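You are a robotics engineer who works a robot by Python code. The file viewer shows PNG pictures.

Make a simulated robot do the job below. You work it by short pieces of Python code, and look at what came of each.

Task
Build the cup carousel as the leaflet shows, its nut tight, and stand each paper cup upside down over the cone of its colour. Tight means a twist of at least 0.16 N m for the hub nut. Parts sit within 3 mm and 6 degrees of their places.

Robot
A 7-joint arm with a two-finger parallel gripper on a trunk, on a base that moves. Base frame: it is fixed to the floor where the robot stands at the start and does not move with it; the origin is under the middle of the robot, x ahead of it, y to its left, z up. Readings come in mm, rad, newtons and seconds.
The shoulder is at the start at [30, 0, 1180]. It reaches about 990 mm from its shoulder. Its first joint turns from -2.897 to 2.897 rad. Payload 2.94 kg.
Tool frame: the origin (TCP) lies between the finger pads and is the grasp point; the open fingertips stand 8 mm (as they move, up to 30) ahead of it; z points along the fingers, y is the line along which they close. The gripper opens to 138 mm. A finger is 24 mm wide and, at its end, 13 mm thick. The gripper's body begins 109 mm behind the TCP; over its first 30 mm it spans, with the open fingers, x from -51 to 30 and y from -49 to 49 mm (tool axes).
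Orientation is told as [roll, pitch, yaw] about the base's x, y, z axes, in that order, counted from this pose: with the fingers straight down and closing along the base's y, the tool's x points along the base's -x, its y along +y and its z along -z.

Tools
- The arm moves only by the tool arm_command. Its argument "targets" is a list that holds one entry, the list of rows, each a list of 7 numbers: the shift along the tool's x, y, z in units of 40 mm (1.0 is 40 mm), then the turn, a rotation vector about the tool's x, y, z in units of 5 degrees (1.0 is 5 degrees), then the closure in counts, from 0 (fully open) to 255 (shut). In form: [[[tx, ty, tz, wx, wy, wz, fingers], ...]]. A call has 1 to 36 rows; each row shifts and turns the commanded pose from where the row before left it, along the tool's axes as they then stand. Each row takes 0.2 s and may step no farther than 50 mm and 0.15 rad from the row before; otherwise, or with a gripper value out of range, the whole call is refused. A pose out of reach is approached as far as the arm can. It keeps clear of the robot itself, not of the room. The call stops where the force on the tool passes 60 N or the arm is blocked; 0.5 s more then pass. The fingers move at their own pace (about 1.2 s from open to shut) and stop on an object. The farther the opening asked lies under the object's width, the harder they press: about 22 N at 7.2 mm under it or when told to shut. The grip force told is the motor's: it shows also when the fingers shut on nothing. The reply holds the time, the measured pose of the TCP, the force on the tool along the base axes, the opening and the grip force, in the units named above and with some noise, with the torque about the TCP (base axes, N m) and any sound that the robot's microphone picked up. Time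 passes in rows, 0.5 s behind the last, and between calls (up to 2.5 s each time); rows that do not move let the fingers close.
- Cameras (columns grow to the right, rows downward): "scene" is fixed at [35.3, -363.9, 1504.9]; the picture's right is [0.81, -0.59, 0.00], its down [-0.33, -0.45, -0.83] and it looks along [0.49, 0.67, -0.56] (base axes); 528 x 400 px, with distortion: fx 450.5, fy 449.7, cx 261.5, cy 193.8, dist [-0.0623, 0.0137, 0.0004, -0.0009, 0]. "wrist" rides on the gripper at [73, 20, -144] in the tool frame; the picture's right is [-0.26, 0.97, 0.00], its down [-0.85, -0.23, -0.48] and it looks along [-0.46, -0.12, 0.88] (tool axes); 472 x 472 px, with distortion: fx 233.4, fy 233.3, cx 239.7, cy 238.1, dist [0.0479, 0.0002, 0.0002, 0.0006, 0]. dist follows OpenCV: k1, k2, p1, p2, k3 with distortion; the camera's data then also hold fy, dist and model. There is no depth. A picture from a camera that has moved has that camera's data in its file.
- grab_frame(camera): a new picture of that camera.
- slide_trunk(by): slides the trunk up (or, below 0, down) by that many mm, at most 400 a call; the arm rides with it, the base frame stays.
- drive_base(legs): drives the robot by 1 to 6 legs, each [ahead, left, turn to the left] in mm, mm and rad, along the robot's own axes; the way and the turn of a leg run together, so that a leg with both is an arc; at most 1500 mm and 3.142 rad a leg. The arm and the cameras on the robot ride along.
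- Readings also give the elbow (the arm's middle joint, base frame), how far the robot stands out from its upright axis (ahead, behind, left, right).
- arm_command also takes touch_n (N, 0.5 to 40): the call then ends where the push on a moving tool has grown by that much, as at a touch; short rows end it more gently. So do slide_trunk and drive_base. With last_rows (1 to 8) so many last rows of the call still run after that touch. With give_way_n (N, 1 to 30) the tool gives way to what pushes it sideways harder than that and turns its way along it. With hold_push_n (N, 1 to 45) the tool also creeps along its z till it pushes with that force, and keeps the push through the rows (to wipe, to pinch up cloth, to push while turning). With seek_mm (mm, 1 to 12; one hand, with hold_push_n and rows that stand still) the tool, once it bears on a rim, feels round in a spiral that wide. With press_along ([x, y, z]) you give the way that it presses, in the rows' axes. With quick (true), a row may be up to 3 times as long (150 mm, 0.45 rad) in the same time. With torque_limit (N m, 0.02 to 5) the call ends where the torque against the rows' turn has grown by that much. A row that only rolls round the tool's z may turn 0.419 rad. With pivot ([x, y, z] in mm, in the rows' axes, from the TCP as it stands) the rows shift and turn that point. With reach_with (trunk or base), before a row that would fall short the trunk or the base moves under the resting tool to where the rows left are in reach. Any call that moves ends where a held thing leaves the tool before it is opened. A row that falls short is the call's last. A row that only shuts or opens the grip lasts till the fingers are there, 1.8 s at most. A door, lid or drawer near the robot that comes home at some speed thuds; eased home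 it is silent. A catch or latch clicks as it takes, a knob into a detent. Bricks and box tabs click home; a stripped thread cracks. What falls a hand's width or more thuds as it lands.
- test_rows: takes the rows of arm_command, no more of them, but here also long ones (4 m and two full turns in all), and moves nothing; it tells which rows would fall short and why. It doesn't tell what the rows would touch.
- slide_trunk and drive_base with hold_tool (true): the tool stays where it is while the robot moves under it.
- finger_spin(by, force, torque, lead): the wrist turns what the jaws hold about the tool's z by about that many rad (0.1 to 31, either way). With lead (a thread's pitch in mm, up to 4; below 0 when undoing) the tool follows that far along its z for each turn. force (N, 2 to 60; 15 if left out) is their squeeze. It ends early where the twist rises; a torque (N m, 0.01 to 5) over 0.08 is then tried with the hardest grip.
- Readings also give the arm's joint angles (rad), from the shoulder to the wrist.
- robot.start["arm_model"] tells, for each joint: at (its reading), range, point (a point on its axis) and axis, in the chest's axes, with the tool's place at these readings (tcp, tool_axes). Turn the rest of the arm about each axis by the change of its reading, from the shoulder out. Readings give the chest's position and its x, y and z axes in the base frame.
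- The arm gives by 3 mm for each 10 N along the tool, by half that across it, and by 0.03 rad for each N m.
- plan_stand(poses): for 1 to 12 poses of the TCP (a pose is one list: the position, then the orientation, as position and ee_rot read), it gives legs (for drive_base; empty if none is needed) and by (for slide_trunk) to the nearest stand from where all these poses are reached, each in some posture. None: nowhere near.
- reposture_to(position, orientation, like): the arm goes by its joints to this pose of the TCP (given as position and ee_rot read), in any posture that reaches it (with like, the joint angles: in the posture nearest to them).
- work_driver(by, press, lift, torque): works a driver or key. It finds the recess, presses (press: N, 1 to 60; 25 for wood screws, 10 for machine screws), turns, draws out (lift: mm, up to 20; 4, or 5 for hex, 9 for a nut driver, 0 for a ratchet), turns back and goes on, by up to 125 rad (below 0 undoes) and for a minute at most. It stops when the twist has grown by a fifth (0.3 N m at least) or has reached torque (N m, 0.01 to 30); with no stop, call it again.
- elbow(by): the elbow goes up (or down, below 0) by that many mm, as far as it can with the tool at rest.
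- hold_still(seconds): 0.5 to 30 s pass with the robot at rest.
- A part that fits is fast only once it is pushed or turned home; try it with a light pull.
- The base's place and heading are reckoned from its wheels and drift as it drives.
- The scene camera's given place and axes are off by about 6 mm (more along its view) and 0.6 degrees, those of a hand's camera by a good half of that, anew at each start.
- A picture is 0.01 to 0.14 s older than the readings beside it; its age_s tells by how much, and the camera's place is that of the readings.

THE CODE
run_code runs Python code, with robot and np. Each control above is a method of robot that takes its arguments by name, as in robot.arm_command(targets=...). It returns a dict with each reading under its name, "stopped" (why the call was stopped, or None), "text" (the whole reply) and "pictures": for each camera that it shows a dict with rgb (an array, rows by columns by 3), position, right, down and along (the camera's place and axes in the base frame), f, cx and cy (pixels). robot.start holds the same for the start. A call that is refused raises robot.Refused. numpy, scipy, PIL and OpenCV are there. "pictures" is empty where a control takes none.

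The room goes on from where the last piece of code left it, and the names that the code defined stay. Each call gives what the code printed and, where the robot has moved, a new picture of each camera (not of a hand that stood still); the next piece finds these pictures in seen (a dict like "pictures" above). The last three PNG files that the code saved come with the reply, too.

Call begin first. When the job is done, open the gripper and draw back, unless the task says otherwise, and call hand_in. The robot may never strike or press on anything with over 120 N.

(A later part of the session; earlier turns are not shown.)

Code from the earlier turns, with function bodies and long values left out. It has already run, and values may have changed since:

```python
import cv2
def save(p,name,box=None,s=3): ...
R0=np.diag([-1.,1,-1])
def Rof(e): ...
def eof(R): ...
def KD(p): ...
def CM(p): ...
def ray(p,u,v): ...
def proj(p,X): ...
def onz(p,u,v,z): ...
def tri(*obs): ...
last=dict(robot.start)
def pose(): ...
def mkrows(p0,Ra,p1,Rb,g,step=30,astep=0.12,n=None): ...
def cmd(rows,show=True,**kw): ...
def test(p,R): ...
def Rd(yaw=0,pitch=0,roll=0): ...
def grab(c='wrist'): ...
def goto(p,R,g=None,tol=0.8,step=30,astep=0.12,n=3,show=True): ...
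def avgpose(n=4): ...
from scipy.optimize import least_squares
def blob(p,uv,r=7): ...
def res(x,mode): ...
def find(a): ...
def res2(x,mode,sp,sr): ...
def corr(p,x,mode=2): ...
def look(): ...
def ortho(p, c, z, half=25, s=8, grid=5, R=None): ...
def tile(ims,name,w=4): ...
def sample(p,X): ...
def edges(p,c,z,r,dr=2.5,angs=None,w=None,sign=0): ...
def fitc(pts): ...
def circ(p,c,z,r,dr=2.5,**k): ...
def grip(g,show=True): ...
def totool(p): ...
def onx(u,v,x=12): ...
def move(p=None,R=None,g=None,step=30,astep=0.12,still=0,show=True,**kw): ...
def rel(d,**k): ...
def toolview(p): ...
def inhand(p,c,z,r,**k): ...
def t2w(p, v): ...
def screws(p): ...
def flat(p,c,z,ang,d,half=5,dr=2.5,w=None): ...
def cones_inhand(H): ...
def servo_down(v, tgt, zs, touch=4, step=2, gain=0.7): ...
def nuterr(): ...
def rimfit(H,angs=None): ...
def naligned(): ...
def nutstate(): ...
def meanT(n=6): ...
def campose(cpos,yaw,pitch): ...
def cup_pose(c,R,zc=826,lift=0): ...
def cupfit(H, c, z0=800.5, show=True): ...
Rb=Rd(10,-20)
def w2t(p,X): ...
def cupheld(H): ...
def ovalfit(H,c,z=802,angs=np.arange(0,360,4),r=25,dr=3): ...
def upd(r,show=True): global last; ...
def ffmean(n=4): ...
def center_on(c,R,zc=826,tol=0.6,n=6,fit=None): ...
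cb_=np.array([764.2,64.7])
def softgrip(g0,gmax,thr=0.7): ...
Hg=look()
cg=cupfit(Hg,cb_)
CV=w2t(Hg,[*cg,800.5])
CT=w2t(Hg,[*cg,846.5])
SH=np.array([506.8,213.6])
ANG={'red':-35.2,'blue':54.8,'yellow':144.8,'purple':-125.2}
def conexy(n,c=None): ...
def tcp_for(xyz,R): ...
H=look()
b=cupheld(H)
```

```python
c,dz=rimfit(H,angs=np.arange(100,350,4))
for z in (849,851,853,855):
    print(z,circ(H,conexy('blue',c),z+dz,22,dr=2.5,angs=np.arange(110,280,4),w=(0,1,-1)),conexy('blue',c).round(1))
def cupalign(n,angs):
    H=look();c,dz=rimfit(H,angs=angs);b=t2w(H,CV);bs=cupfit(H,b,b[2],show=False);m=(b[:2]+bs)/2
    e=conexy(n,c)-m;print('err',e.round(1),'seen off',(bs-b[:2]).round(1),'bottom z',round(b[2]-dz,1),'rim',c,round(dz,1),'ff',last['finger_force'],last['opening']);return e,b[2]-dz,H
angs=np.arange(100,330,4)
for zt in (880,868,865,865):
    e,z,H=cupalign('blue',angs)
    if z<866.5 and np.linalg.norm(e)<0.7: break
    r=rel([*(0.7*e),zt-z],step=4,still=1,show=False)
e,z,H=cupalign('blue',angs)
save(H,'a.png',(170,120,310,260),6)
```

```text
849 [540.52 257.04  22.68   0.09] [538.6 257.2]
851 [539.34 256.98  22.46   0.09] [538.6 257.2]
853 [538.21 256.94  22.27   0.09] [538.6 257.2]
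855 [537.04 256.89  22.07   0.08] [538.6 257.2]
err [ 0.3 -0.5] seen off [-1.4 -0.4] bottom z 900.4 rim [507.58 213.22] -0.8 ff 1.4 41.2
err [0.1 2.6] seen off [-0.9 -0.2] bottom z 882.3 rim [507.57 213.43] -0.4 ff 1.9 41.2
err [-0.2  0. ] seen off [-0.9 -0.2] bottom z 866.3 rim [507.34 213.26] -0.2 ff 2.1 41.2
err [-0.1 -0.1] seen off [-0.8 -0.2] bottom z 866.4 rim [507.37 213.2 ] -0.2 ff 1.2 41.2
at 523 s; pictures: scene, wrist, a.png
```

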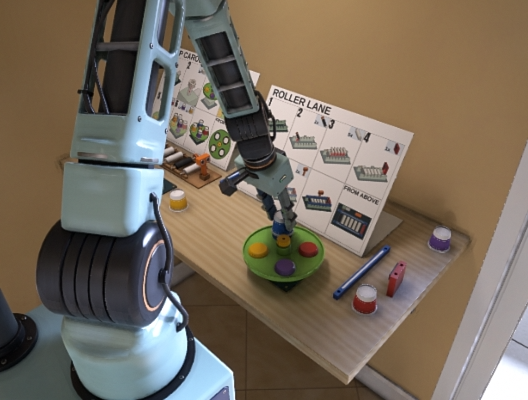

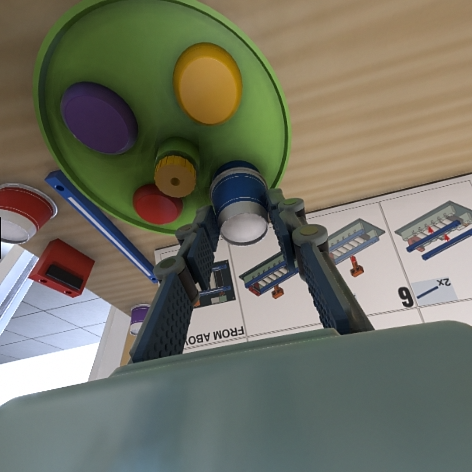

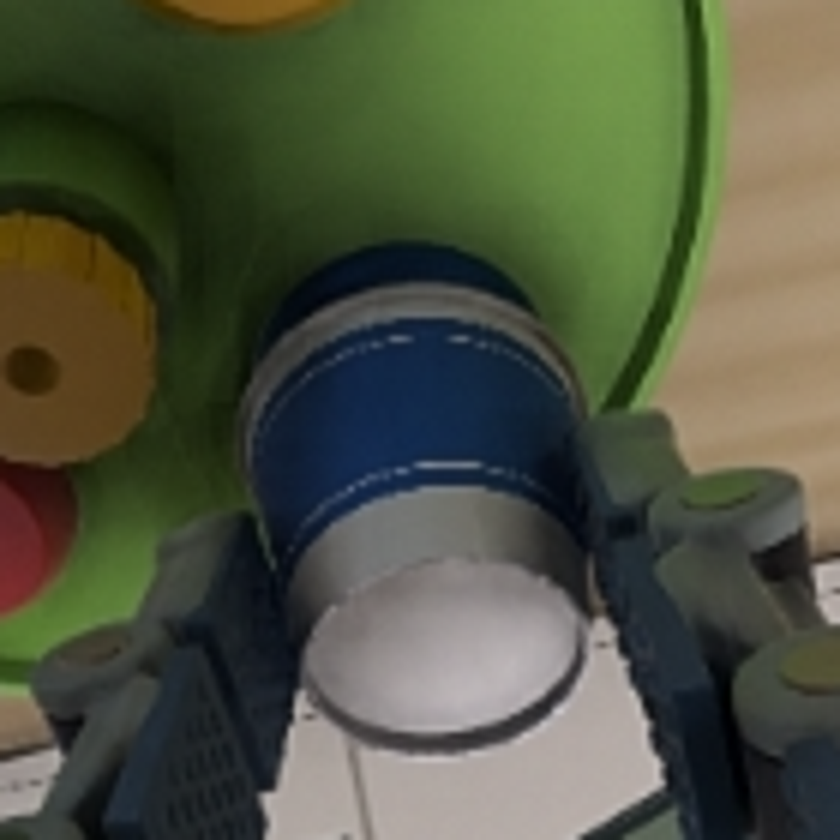

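```python
r=rel([0,0,857-z],step=1.5,touch_n=2)
e,z,H=cupalign('blue',angs);Ha=H
r=rel([*(0.5*e),852.3-z],step=1,touch_n=2)
e,z,H=cupalign('blue',angs)
tile([cv2.resize(h['rgb'][140:260,180:300],None,fx=6,fy=6,interpolation=cv2.INTER_CUBIC) for h in (Ha,H)],'a.png',2)
```

```text
pos [529.1, 255.0, 909.5] rot [0.007, -0.35, 0.178] F [0.7, 0.2, 0.4] T [0.01, 0.05, 0.01] open 41.2 ff 1.4 stop None
err [-0.2  0.2] seen off [-0.6 -0.3] bottom z 857.4 rim [507.44 213.57] -0.5 ff 1.6 41.2
pos [528.5, 255.1, 904.4] rot [0.005, -0.351, 0.178] F [0.6, 0.0, 0.6] T [0.03, 0.0, 0.02] open 40.7 ff 1.0 stop None
err [-0.6 -0.8] seen off [-0.5 -0.6] bottom z 851.8 rim [506.83 213.09] 0.4 ff 0.7 40.7
at 527 s; pictures: scene, wrist, a.png
```

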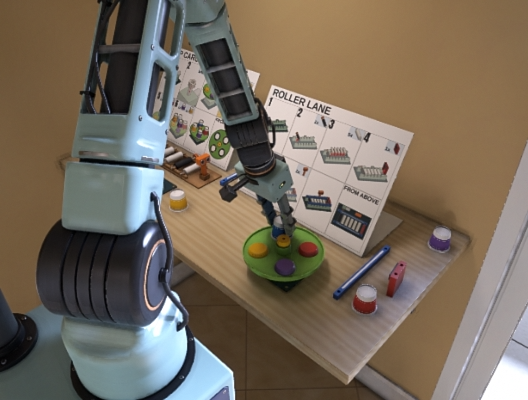

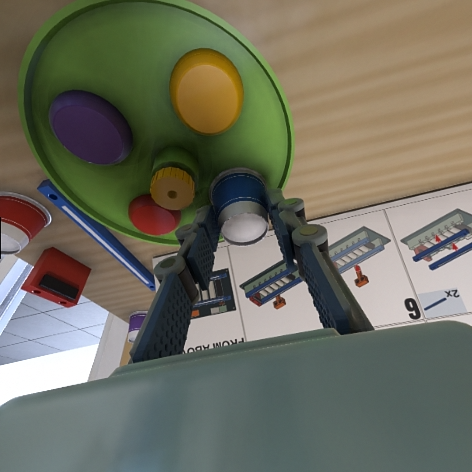

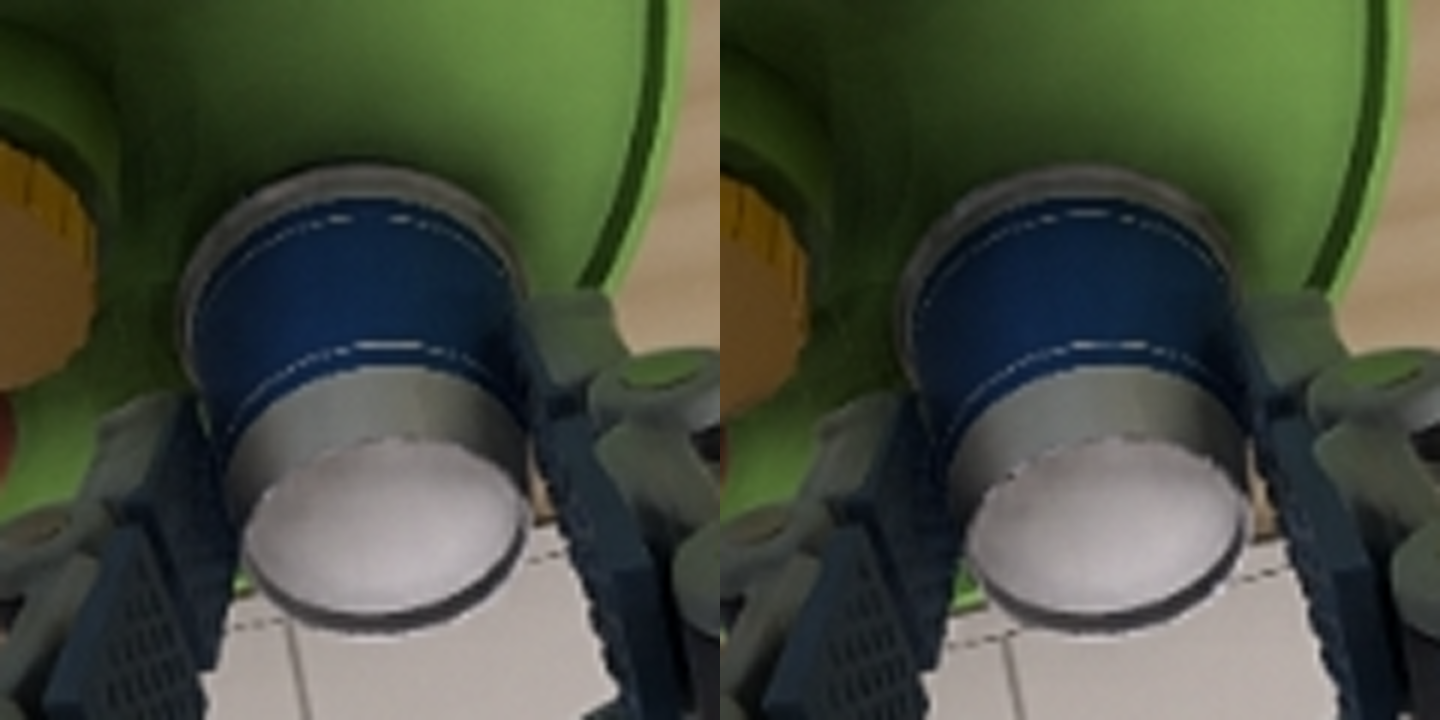

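```python
grip(158)
Hr=look()
rel([0,0,60],step=8)
def checkcup(H,n,angs):
    c,dz=rimfit(H,angs=angs);t=conexy(n,c)
    b=cupfit(H,t,852+dz,show=False);tp=circ(H,t,898+dz,18,dr=2,w=(-1,-1,-1),angs=np.degrees(np.arctan2(*(t-H['position'][:2])[::-1]))+np.arange(-70,71,4))
    print(n,'bottom off',(b-t).round(1),'top off',(tp[:2]-t).round(1),tp[2],'dz',round(dz,1))
    return ortho(H,t,853.5+dz,35,6)
H=look()
tile([checkcup(Hr,'blue',angs),checkcup(H,'blue',angs)],'a.png',2)
```

```text
pos [528.5, 255.1, 904.3] rot [0.005, -0.351, 0.178] F [0.3, 0.0, -0.1] T [0.01, 0.0, 0.0] open 53.0 ff 0.1 stop None
pos [530.4, 256.0, 962.0] rot [0.005, -0.351, 0.176] F [-0.2, -0.7, 0.3] T [0.0, 0.02, -0.03] open 53.0 ff 0.0 stop None
blue bottom off [-0.1 -0.9] top off [ 1.  -0.3] 18.03 dz -0.2
blue bottom off [-0.2 -0.6] top off [ 0.2 -0.4] 18.25 dz 0.0
at 531 s; pictures: scene, wrist, a.png
```

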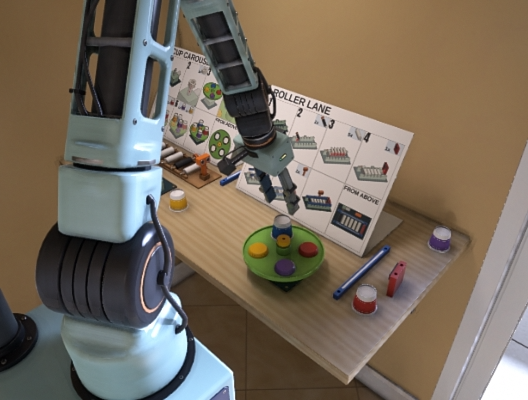

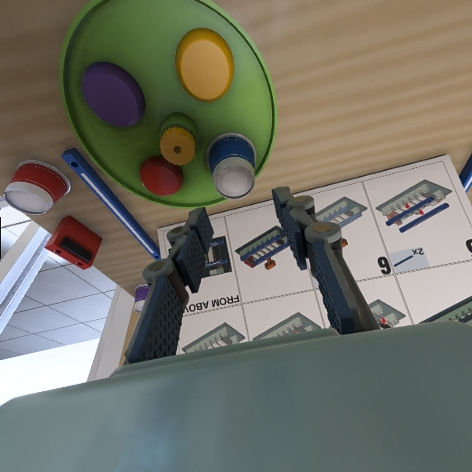

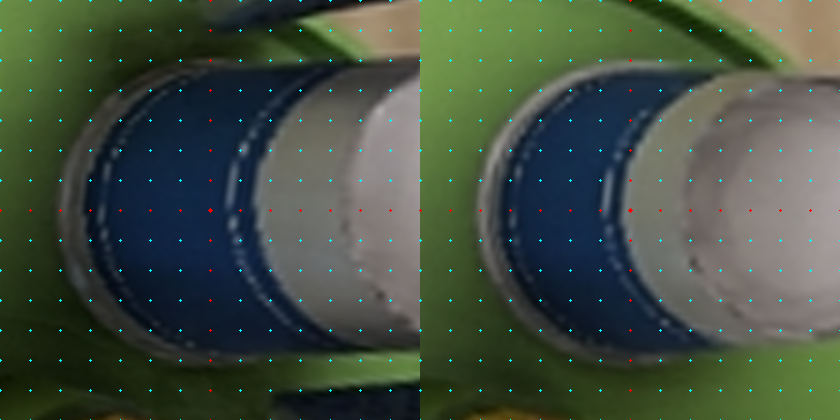

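```python
Rr=Rd(10)
rel([0,0,20])
move(cup_pose((571,26.5),Rr,lift=120),Rr,step=25,astep=0.08,g=145)
goto(cup_pose((571,26.5),Rr,lift=45),Rr,step=15,n=1)
H=look();cr=cupfit(H,(571,26.5))
r=move(cup_pose(cr,Rr),Rr,step=4,touch_n=3)
H0,cr=center_on(cr,Rr)
grip(165);print(softgrip(175,182))
Hg=look();cg=cupfit(Hg,cr)
```

```text
pos [529.8, 255.9, 983.8] rot [0.006, -0.349, 0.178] F [0.2, -0.4, 0.7] T [0.0, 0.01, -0.01] open 53.0 ff 0.0 stop None
pos [568.0, 29.2, 974.8] rot [-0.003, -0.001, 0.17] F [0.0, 0.1, 0.1] T [0.0, 0.01, -0.03] open 59.5 ff 0.0 stop None
pos [571.4, 27.8, 898.6] rot [0.003, 0.0, 0.173] F [-0.1, -1.2, -0.1] T [0.0, 0.01, -0.06] open 59.5 ff 0.1 stop None
cup [570.55  27.7   25.14   0.1 ] [570.6  27.7]
pos [570.5, 27.6, 853.0] rot [0.001, 0.0, 0.173] F [0.0, 0.2, 0.3] T [-0.02, -0.01, 0.02] open 59.5 ff 0.0 stop None
cup [570.2  28.3] err [-0.8  0.1  0.2]
pos [570.5, 27.4, 853.4] rot [0.001, 0.0, 0.173] F [0.1, -0.6, 0.8] T [-0.02, 0.0, 0.02] open 48.4 ff 0.1 stop None
175 0.06 43.0
176 0.08 42.6
177 0.1 41.7
178 0.04 41.7
179 1.26 41.8
True
cup [569.64  28.52  24.86   0.1 ] [570.   28.6]
at 562 s; pictures: scene, wrist
```

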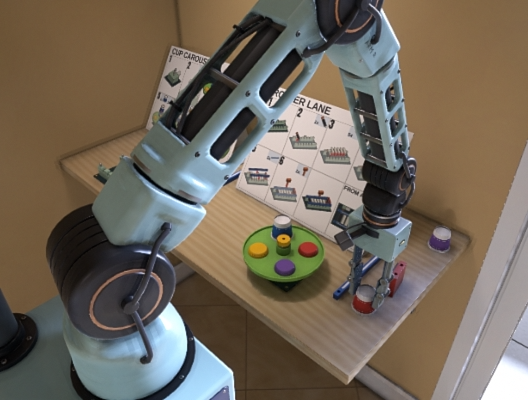

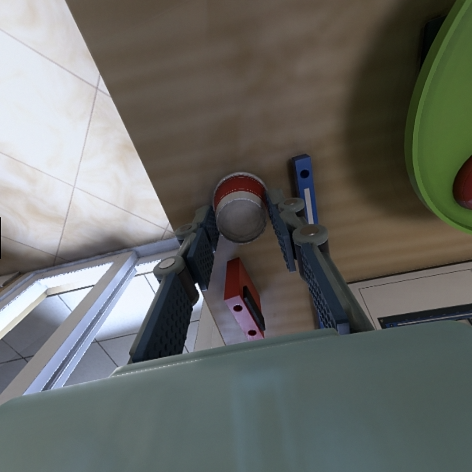

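```python
def takeup(Hg,cg):
    global CV,CT
    CV=w2t(Hg,[*cg,800.5]);CT=w2t(Hg,[*cg,846.5])
    rel([0,0,8],step=2,still=1,show=False)
    upd(robot.hold_still(seconds=2),False)
    H=look();b=t2w(H,CV);off=cupheld(H)[:2]-b[:2];f,o=ffmean();print(f,o)
    return f>0.6 and np.linalg.norm(off)<1.5
if takeup(Hg,cg):
    rel([0,0,110],step=12)
    Rp=Rd(-35)
    goto(tcp_for([*conexy('red'),915],Rp),Rp,step=12,astep=0.06,n=1)
    angs=np.r_[np.arange(85,240,4),np.arange(-55,-10,4)]
    e,z,H=cupalign('red',angs)
    save(H,'a.png',(100,20,380,300),3)
```

```text
held: bottom [569.8  26.2 808.6] seen off [-0.2 -0.2] top far edge off 0.4 open 41.8 1.3
1.15 41.8
pos [570.7, 24.0, 971.9] rot [0.001, 0.0, 0.173] F [-0.6, 0.4, -0.3] T [0.0, -0.03, 0.01] open 41.8 ff 1.2 stop None
pos [552.1, 180.7, 967.7] rot [0.002, -0.001, -0.615] F [0.1, -0.1, -0.7] T [-0.03, -0.02, -0.01] open 41.8 ff 1.3 stop None
err [-0.2 -0.6] seen off [-0.5  0.2] bottom z 915.1 rim [507.   212.63] -0.4 ff 1.7 41.8
at 575 s; pictures: scene, wrist, a.png
```

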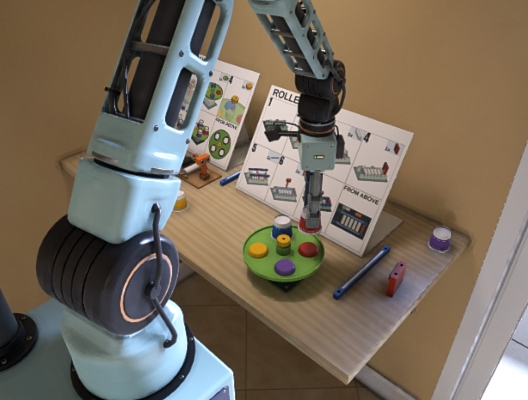

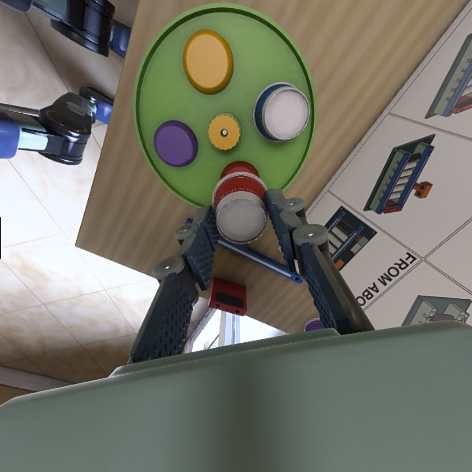

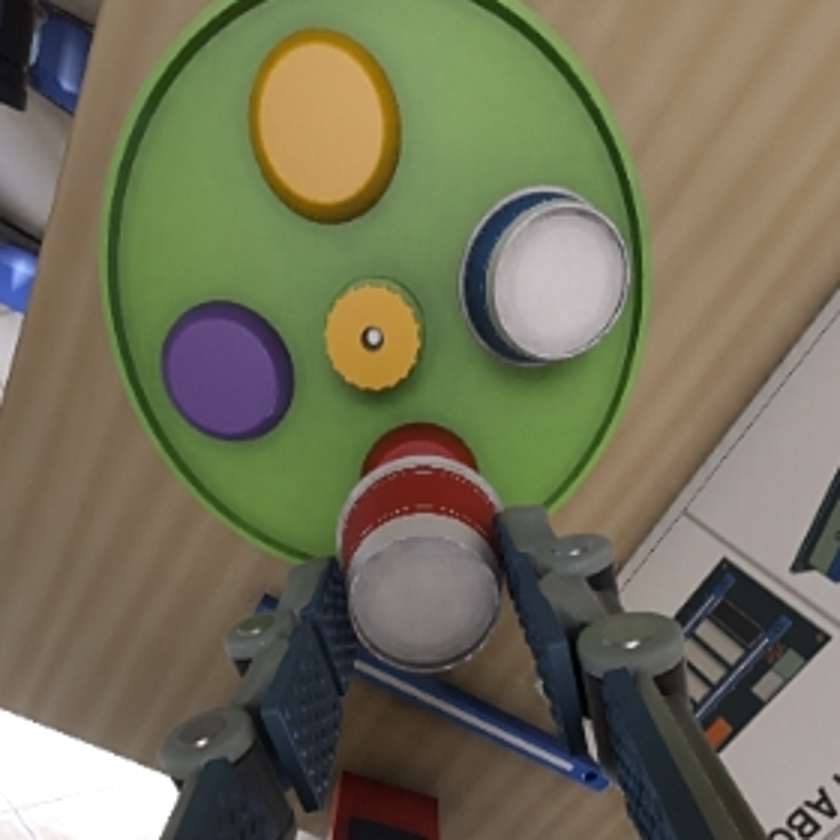

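```python
def lower(n,angs):
    for zt in (885,870,865,865,865):
        e,z,H=cupalign(n,angs)
        if z<866.8 and np.linalg.norm(e)<0.7: break
        r=rel([*(0.7*e),zt-z],step=4,still=1,show=False)
        if r['stopped']: return H
    e,z,H=cupalign(n,angs)
    r=rel([*(0.4*e),857.5-z],step=1.5,touch_n=2)
    e,z,H=cupalign(n,angs);Ha=H
    r=rel([*(0.5*e),852.5-z],step=1,touch_n=2)
    e,z,H=cupalign(n,angs)
    tile([cv2.resize(h['rgb'][140:260,180:300],None,fx=6,fy=6,interpolation=cv2.INTER_CUBIC) for h in (Ha,H)],'a.png',2)
    return H
angs=np.r_[np.arange(85,270,4)]
H=lower('red',angs)
```

```text
err [-0.3 -0.6] seen off [-0.5  0.2] bottom z 915.2 rim [507.02 212.72] -0.4 ff 1.4 41.8
err [ 1.  -0.4] seen off [-0.5  0.2] bottom z 886.9 rim [507.37 213.2 ] 0.0 ff 1.1 41.8
err [-0.7 -0.6] seen off [-0.4  0.1] bottom z 868.6 rim [507.85 213.94] -0.6 ff 1.8 41.8
err [-0.4  0.2] seen off [-0.4  0. ] bottom z 865.5 rim [506.81 213.07] -0.1 ff 1.2 41.8
err [-0.4  0.1] seen off [-0.4  0. ] bottom z 865.6 rim [506.79 213.  ] -0.2 ff 1.1 41.8
pos [552.8, 179.7, 910.0] rot [0.002, -0.001, -0.615] F [0.2, 0.5, 0.0] T [-0.02, 0.01, -0.01] open 41.8 ff 1.4 stop None
err [-0.5  0.8] seen off [-0.3  0.1] bottom z 857.4 rim [507.19 212.98] -0.4 ff 1.3 41.8
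pos [552.2, 180.4, 906.6] rot [0.002, -0.001, -0.615] F [-0.6, 0.1, 0.6] T [-0.02, 0.01, -0.01] open 41.8 ff 1.2 stop None
err [-0.9  0.3] seen off [-0.3 -0.1] bottom z 853.0 rim [506.63 213.39] 0.2 ff 1.5 41.8
at 585 s; pictures: scene, wrist, a.png
```

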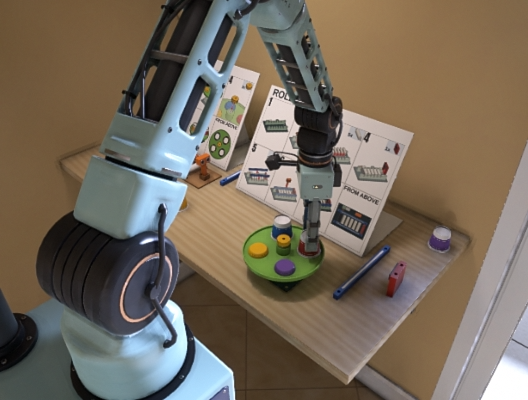

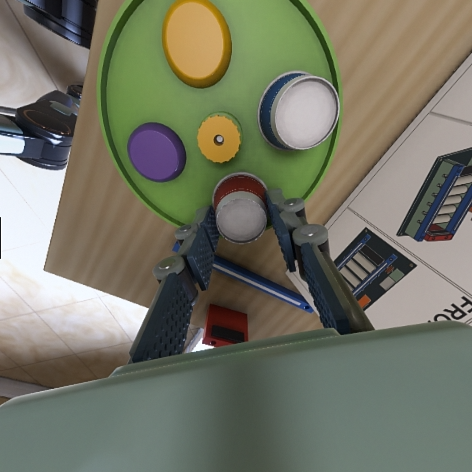

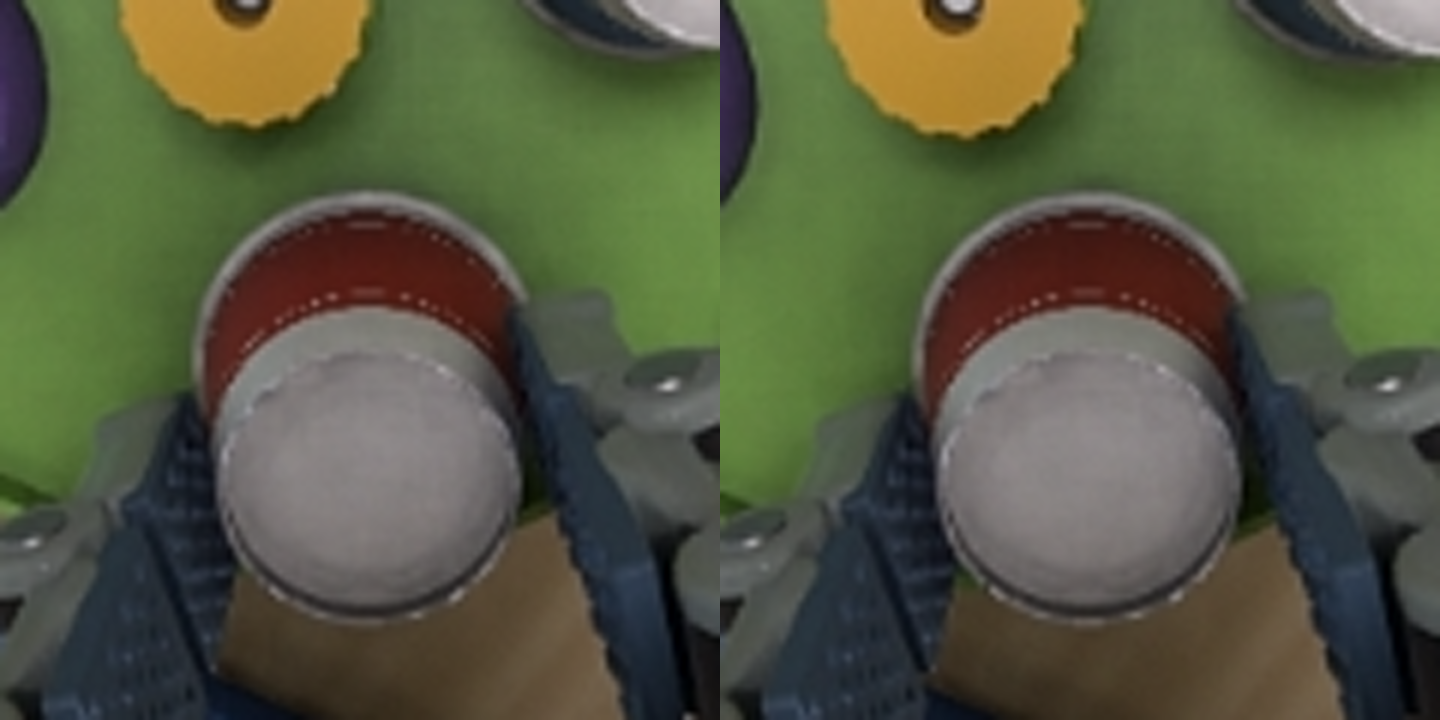

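```python
r=rel([-0.4,0.1,-0.8],step=0.8,touch_n=2)
grip(158)
Hr=look()
rel([0,0,70],step=8)
H=look()
tile([checkcup(Hr,'red',angs),checkcup(H,'red',angs),checkcup(H,'blue',angs)],'a.png',3)
```

```text
pos [551.5, 179.3, 904.1] rot [0.002, -0.001, -0.615] F [0.0, -1.0, 0.8] T [-0.02, -0.02, -0.02] open 41.8 ff 1.0 stop None
pos [551.3, 179.4, 903.7] rot [0.001, 0.007, -0.615] F [-0.1, -0.2, 1.0] T [0.04, 0.01, 0.01] open 52.3 ff 0.2 stop None
pos [550.2, 180.3, 975.3] rot [0.001, 0.007, -0.615] F [0.2, 0.1, -0.6] T [-0.01, 0.03, -0.03] open 52.3 ff 0.1 stop None
red bottom off [-1.1  1.1] top off [-0.8  0.9] 18.05 dz -0.6
red bottom off [-1.1  1.3] top off [-0.9  1.1] 18.26 dz -0.5
blue bottom off [-0.7  0.3] top off [-0.3  0.4] 17.94 dz -0.5
at 590 s; pictures: scene, wrist, a.png
```

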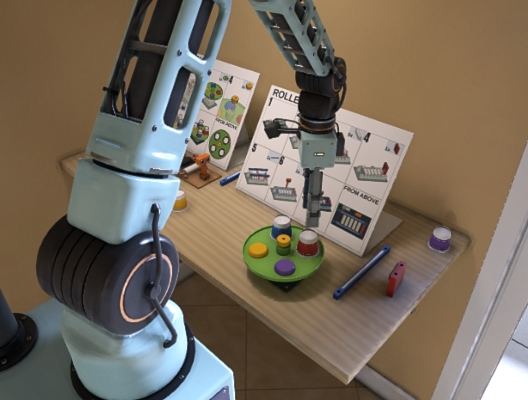

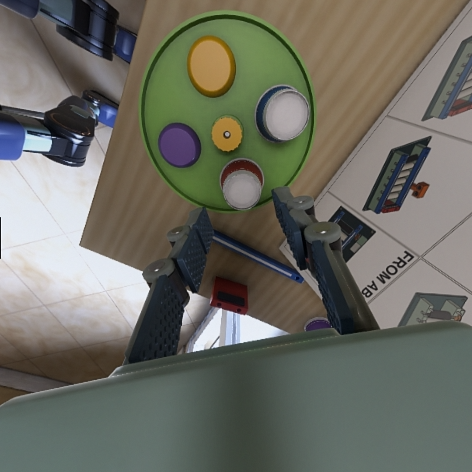

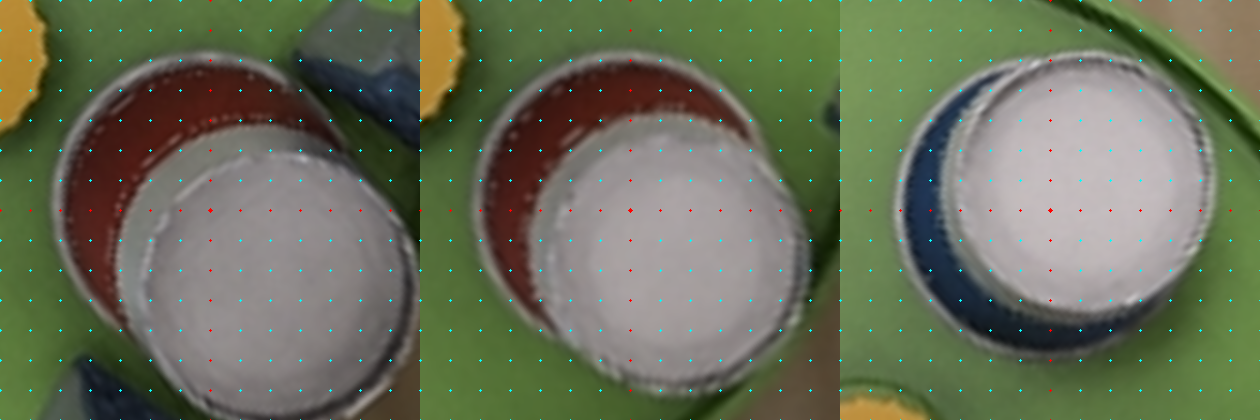

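```python
move(cup_pose((640,60),Rb,lift=130),Rb,step=20,astep=0.08,g=145)
print(test(cup_pose((851,50.6),Rb,lift=45),Rb),test(cup_pose((851,50.6),Rb),Rb))
move(cup_pose((800,48),Rb,lift=80),Rb,step=15)
goto(cup_pose((851,50.6),Rb,lift=40),Rb,step=8,n=1)
H=look();cr=cupfit(H,(851,50.6));print(last['joint angles'],last['elbow'])
```

```text
pos [630.4, 57.1, 981.2] rot [-0.002, -0.355, 0.176] F [0.4, -0.7, -0.4] T [0.0, 0.01, 0.04] open 59.3 ff 0.1 stop None
every row is in reach every row is in reach
pos [790.1, 49.5, 932.8] rot [-0.003, -0.35, 0.176] F [1.4, -0.1, 0.2] T [-0.01, 0.01, 0.01] open 59.3 ff 0.1 stop None
pos [841.6, 50.0, 892.8] rot [0.002, -0.357, 0.174] F [0.5, 0.0, -0.2] T [0.0, 0.03, -0.03] open 59.3 ff 0.0 stop None
cup [852.09  50.7   25.3    0.1 ] [852.   50.7]
[0.225, 1.091, 0.169, 1.103, -0.15, 0.607, -0.066] [444.2, -1.0, 1317.9]
at 599 s; pictures: scene, wrist
```

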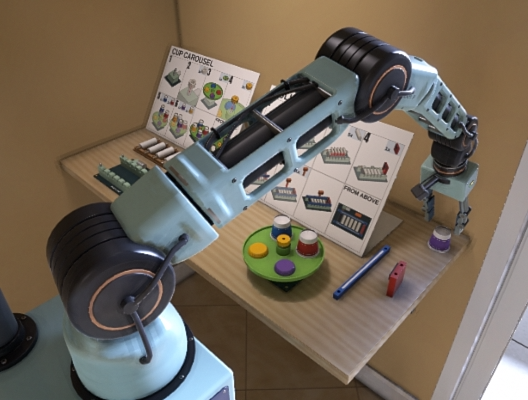

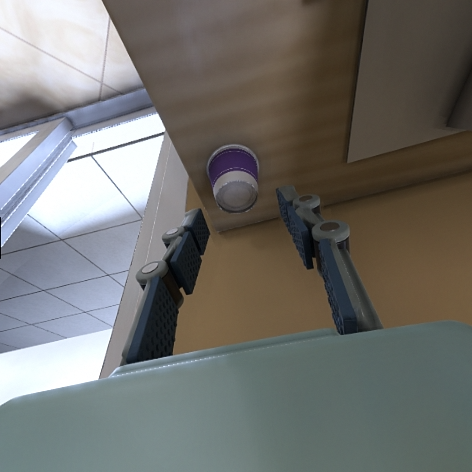

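```python
r=move(cup_pose(cr,Rb),Rb,step=4,touch_n=3)
H0,cr=center_on(cr,Rb)
grip(165);ok=softgrip(176,182)
Hg=look();cg=cupfit(Hg,cr)
if ok: print(takeup(Hg,cg))
```

```text
pos [841.8, 47.8, 852.4] rot [-0.001, -0.35, 0.174] F [0.0, -0.5, 0.1] T [0.02, 0.03, -0.01] open 59.3 ff 0.0 stop None
cup [852.2  50.5] err [ 0.9  1.1 -0.6]
cup [852.   50.5] err [ 0.4  0.3 -0.6]
pos [841.4, 47.7, 853.3] rot [-0.001, -0.35, 0.174] F [0.7, -0.3, -0.5] T [-0.03, 0.0, 0.02] open 48.3 ff 0.0 stop None
176 0.06 42.6
177 0.04 42.3
178 0.1 41.2
179 0.02 41.3
180 1.06 40.86
cup [851.92  50.84  24.86   0.11] [852.4  50.9]
held: bottom [853.5  51.5 807.8] seen off [-0.5 -0.3] top far edge off -0.1 open 41.3 1.7
1.07 41.02
True
at 630 s; pictures: scene, wrist
```

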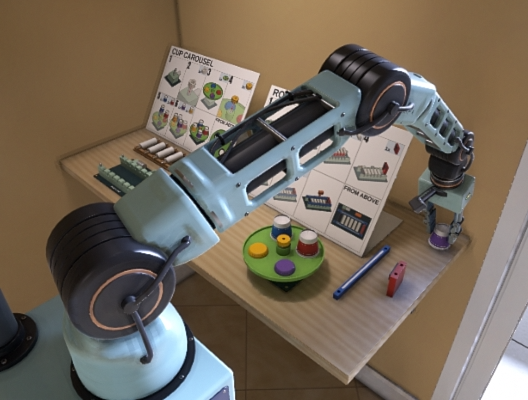

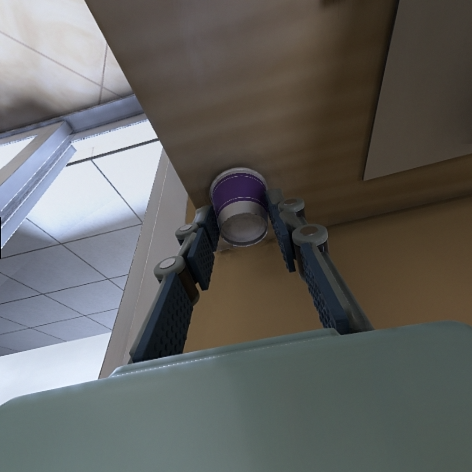

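```python
move(tcp_for([825,45,900],Rb),Rb,step=10)
move(tcp_for([560,50,915],Rb),Rb,step=15)
Rp=Rd(55,-20)
print(test(tcp_for([*conexy('purple'),910],Rp),Rp))
move(tcp_for([470,110,915],Rp),Rp,step=12,astep=0.06)
goto(tcp_for([*conexy('purple'),905],Rp),Rp,step=10,astep=0.06,n=1)
angs=np.r_[np.arange(95,215,4),np.arange(255,320,4)]
e,z,H=cupalign('purple',angs);print(last['joint angles'],last['elbow'])
```

```text
pos [814.3, 42.8, 951.6] rot [-0.001, -0.35, 0.174] F [0.0, 1.0, 0.7] T [-0.04, 0.01, -0.01] open 40.9 ff 0.2 stop None
pos [550.4, 47.0, 970.6] rot [-0.004, -0.349, 0.174] F [0.3, 0.5, -0.8] T [-0.03, 0.0, 0.0] open 40.9 ff 0.4 stop None
every row is in reach
pos [464.5, 102.5, 968.3] rot [0.004, -0.351, 0.957] F [0.0, 0.3, -0.5] T [-0.02, 0.06, -0.03] open 40.9 ff 0.7 stop None
pos [469.8, 162.4, 959.0] rot [-0.006, -0.349, 0.959] F [0.0, 0.1, -0.4] T [-0.01, 0.02, 0.0] open 40.9 ff 0.4 stop None
err [-0.5 -1. ] seen off [-2.4 -4.2] bottom z 906.0 rim [505.2  211.87] 0.6 ff 1.0 40.9
[0.611, 0.384, 0.747, 2.412, -0.187, 0.173, -0.543] [262.8, -34.2, 1502.3]
at 643 s; pictures: scene, wrist
```

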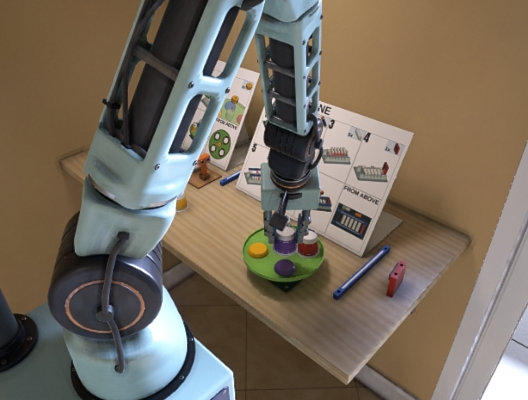

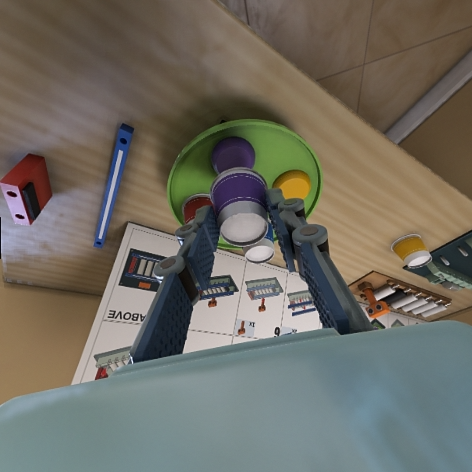

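```python
tile([cv2.resize(h['rgb'][140:260,180:300],None,fx=6,fy=6,interpolation=cv2.INTER_CUBIC) for h in (Hg,H)],'a.png',2)
b=t2w(H,CV);a=235
print(circ(H,b,b[2]+1.5,25.2,dr=1.5,angs=np.arange(a-75,a+76,4),w=(-1,-1,-1)),b)
cupheld(H)
```

```text
[472.54 166.69  21.07   0.32] [475.82646125 170.88370882 906.6374082 ]
held: bottom [475.8 170.9 906.6] seen off [-2.4 -4.2] top far edge off -0.1 open 40.9 1.0
at 643 s; pictures: a.png
```

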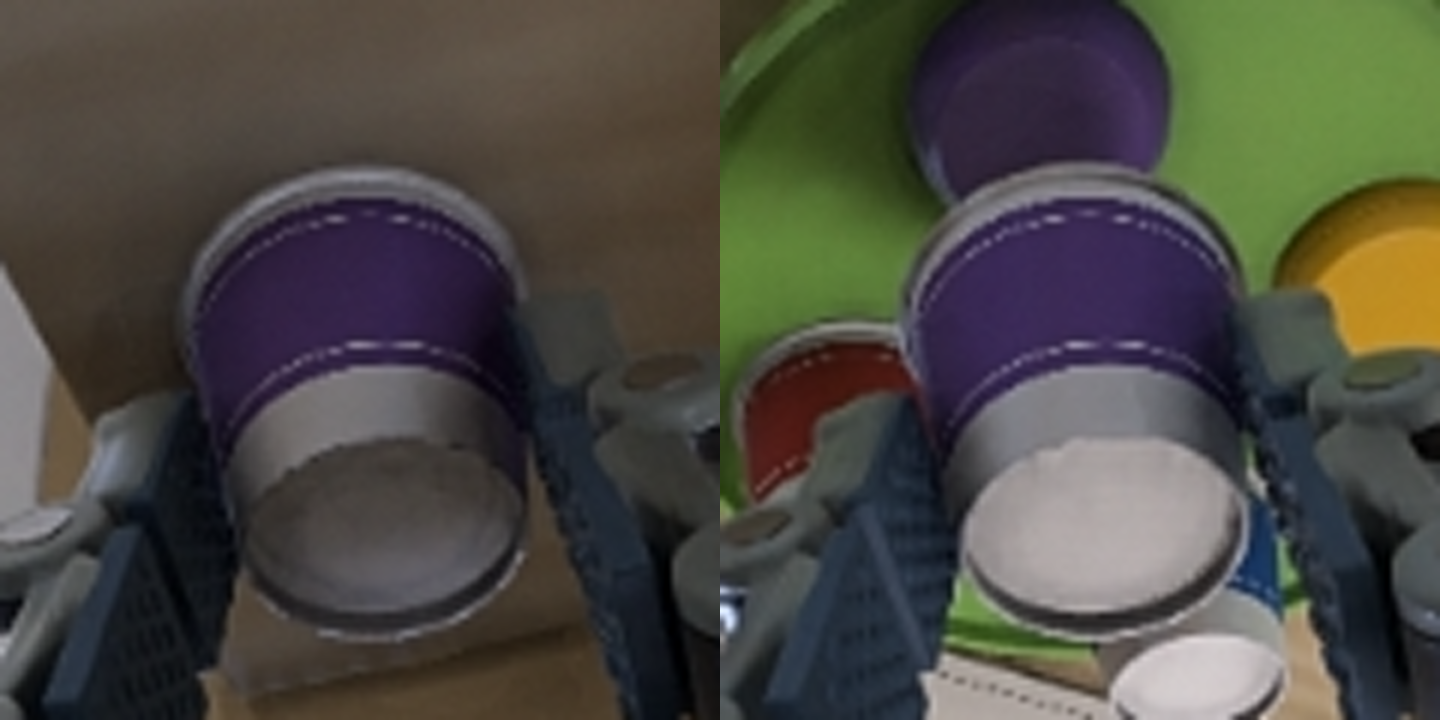

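```python
def cupalign(n,angs):
    H=look();c,dz=rimfit(H,angs=angs);b=t2w(H,CV);t=conexy(n,c)
    d=H['position'][:2]-t;a=np.degrees(np.arctan2(d[1],d[0]))
    cc=circ(H,t,852.3+dz,22.3,dr=2,angs=np.arange(a-70,a+71,4))
    e=t-b[:2];print('err',e.round(1),'cone seen',(cc[:2]-t).round(1),cc[2],'bottom z',round(b[2]-dz,1),'rim',c,round(dz,1),'ff',last['finger_force'],last['opening']);return e,b[2]-dz,H
angs=np.r_[np.arange(125,345,4)]
e,z,H=cupalign('purple',angs)
for zt in (885,870):
    r=rel([*(0.7*e),zt-z],step=4,still=1,show=False)
    e,z,H=cupalign('purple',angs)
save(H,'a.png',(150,100,330,280),5)
```

```text
err [-2.5 -4.1] cone seen [1.  1.4] 22.13 bottom z 906.0 rim [504.43 210.75] 0.7 ff 1.2 40.8
err [-2.4 -2.7] cone seen [-3.9 -5.1] 18.45 bottom z 888.2 rim [503.61 210.15] -3.3 ff 0.9 41.2
err [-1.3 -0.3] cone seen [-3.1 -1.8] 17.71 bottom z 868.9 rim [503.84 209.36] -1.4 ff 1.3 41.2
at 647 s; pictures: scene, wrist, a.png
```

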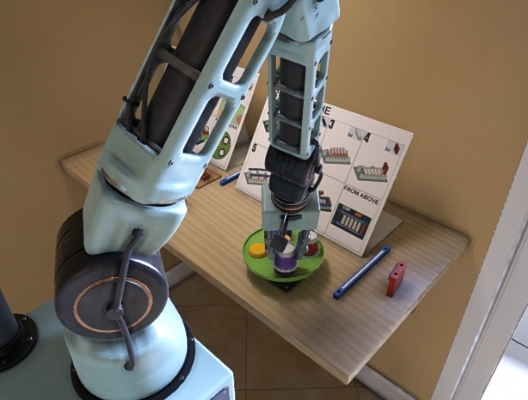

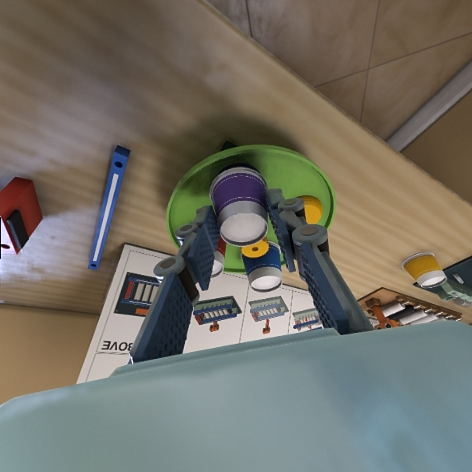

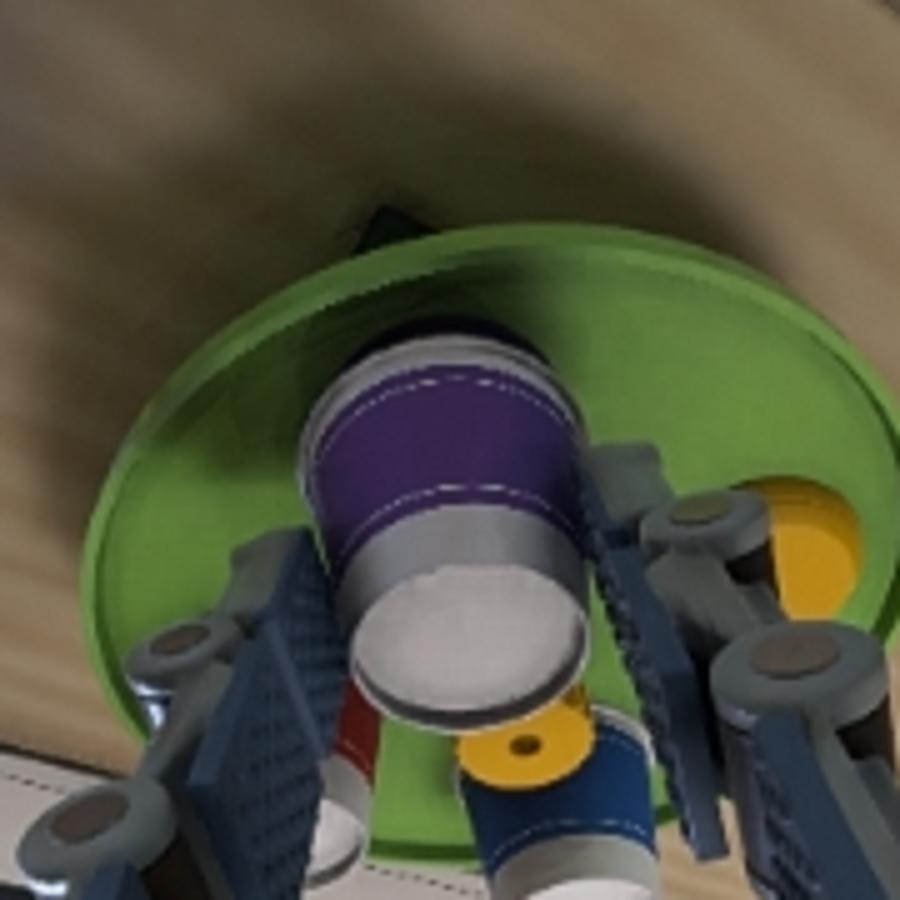

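```python
SH=np.array([507.1,213.2])
def cupalign2(n):
    H=look();b=t2w(H,CV);t=conexy(n)
    d=H['position'][:2]-t;a=np.degrees(np.arctan2(d[1],d[0]))
    cc=circ(H,t,852.3,22.3,dr=2.5,angs=np.arange(a-45,a+46,3),w=(0,1,0))
    pts=edges(H,t,852.3,22.3,2.5,angs=np.arange(a-45,a+46,3),w=(0,1,0))
    s=least_squares(lambda x:np.linalg.norm(pts[:,:2]-x,axis=1)-22.3,t,loss='cauchy',f_scale=0.25).x
    pts=edges(H,SH,847.6,88.5,3,angs=np.arange(a-70,a+71,3),w=(0,-1,1))
    s2=least_squares(lambda x:np.linalg.norm(pts[:,:2]-x,axis=1)-88.5,SH,loss='cauchy',f_scale=0.25).x
    nh=circ(H,SH,886.5,3.2,dr=2,w=(1,0,0))
    e=t-b[:2];print('err',e.round(1),'cone seen',(s-t).round(1),'disc foot',(s2-SH).round(1),'nut',(nh[:2]-SH).round(1),nh[2],'z',round(b[2],1),'ff',last['finger_force'],last['opening']);return e,b[2],H
e,z,H=cupalign2('purple')
rel([*(0.8*e),869-z],step=2,still=1)
e,z,H=cupalign2('purple')
tile([ortho(H,conexy('purple'),852.3,40,8)],'a.png',1)
```

```text
err [1.9 3.5] cone seen [-0.8 -1.3] disc foot [-0.1 -0.4] nut [-0.5 -1.1] 3.17 z 867.6 ff 1.2 41.0
pos [469.0, 159.3, 920.5] rot [-0.003, -0.348, 0.96] F [-0.1, 0.1, 0.6] T [-0.01, -0.02, -0.01] open 41.3 ff 0.9 stop None
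err [1.6 0.3] cone seen [-1.1 -0.4] disc foot [-0.3  0.5] nut [-0.9 -0.3] 3.15 z 867.2 ff 1.2 41.3
at 649 s; pictures: scene, wrist, a.png
```

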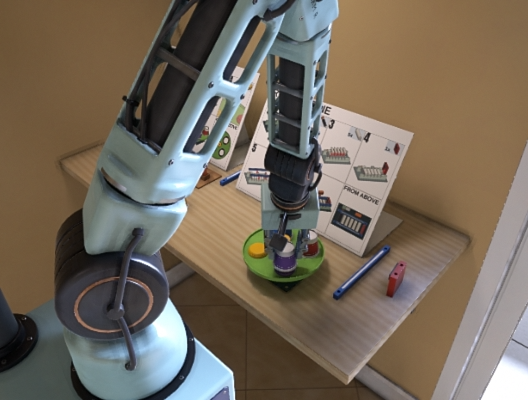

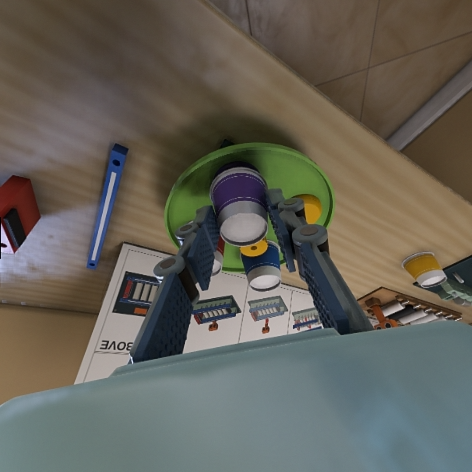

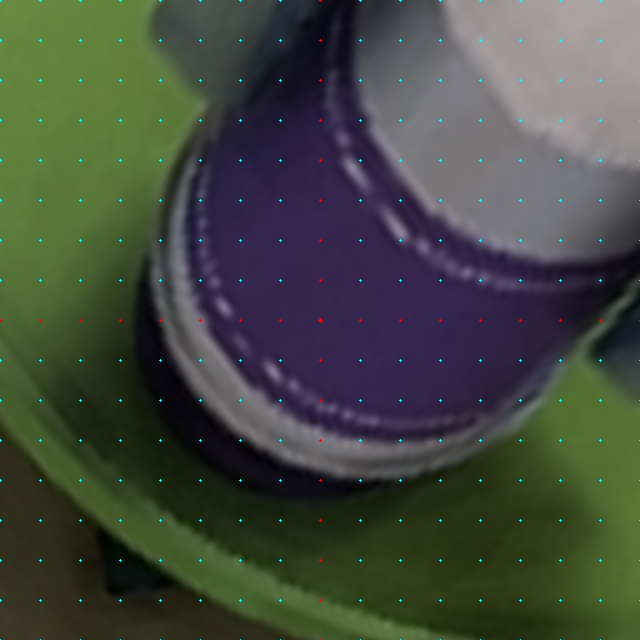

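```python
r=rel([0.4,0,857.5-z],step=1.5,touch_n=2)
def cupalign3(n):
    H=look();b=t2w(H,CV);nh=circ(H,SH,886.5,3.2,dr=2,w=(1,0,0));e=conexy(n,nh[:2])-b[:2]
    print('err',e.round(1),'nut',(nh[:2]-SH).round(1),nh[2],'z',round(b[2],1),'ff',last['finger_force'],last['opening']);return e,b[2],H
e,z,H=cupalign3('purple');Ha=H
r=rel([*np.clip(0.5*e,-0.7,0.7),852.5-z],step=1,touch_n=2)
e,z,H=cupalign3('purple')
tile([cv2.resize(h['rgb'][140:260,180:300],None,fx=6,fy=6,interpolation=cv2.INTER_CUBIC) for h in (Ha,H)],'a.png',2)
```

```text
pos [469.5, 159.7, 911.1] rot [-0.004, -0.351, 0.957] F [0.3, 0.6, -1.1] T [0.01, -0.02, 0.01] open 40.8 ff 1.2 stop None
err [ 0.3 -0. ] nut [-0.7  0.8] 3.13 z 858.0 ff 1.2 41.1
pos [469.8, 160.9, 906.2] rot [-0.003, -0.349, 0.958] F [-0.3, 0.4, 0.0] T [0.03, 0.02, 0.01] open 40.8 ff 0.6 stop None
err [ 0.6 -0.8] nut [ 0.1 -0.4] 3.14 z 853.9 ff 0.4 40.8
at 654 s; pictures: scene, wrist, a.png
```

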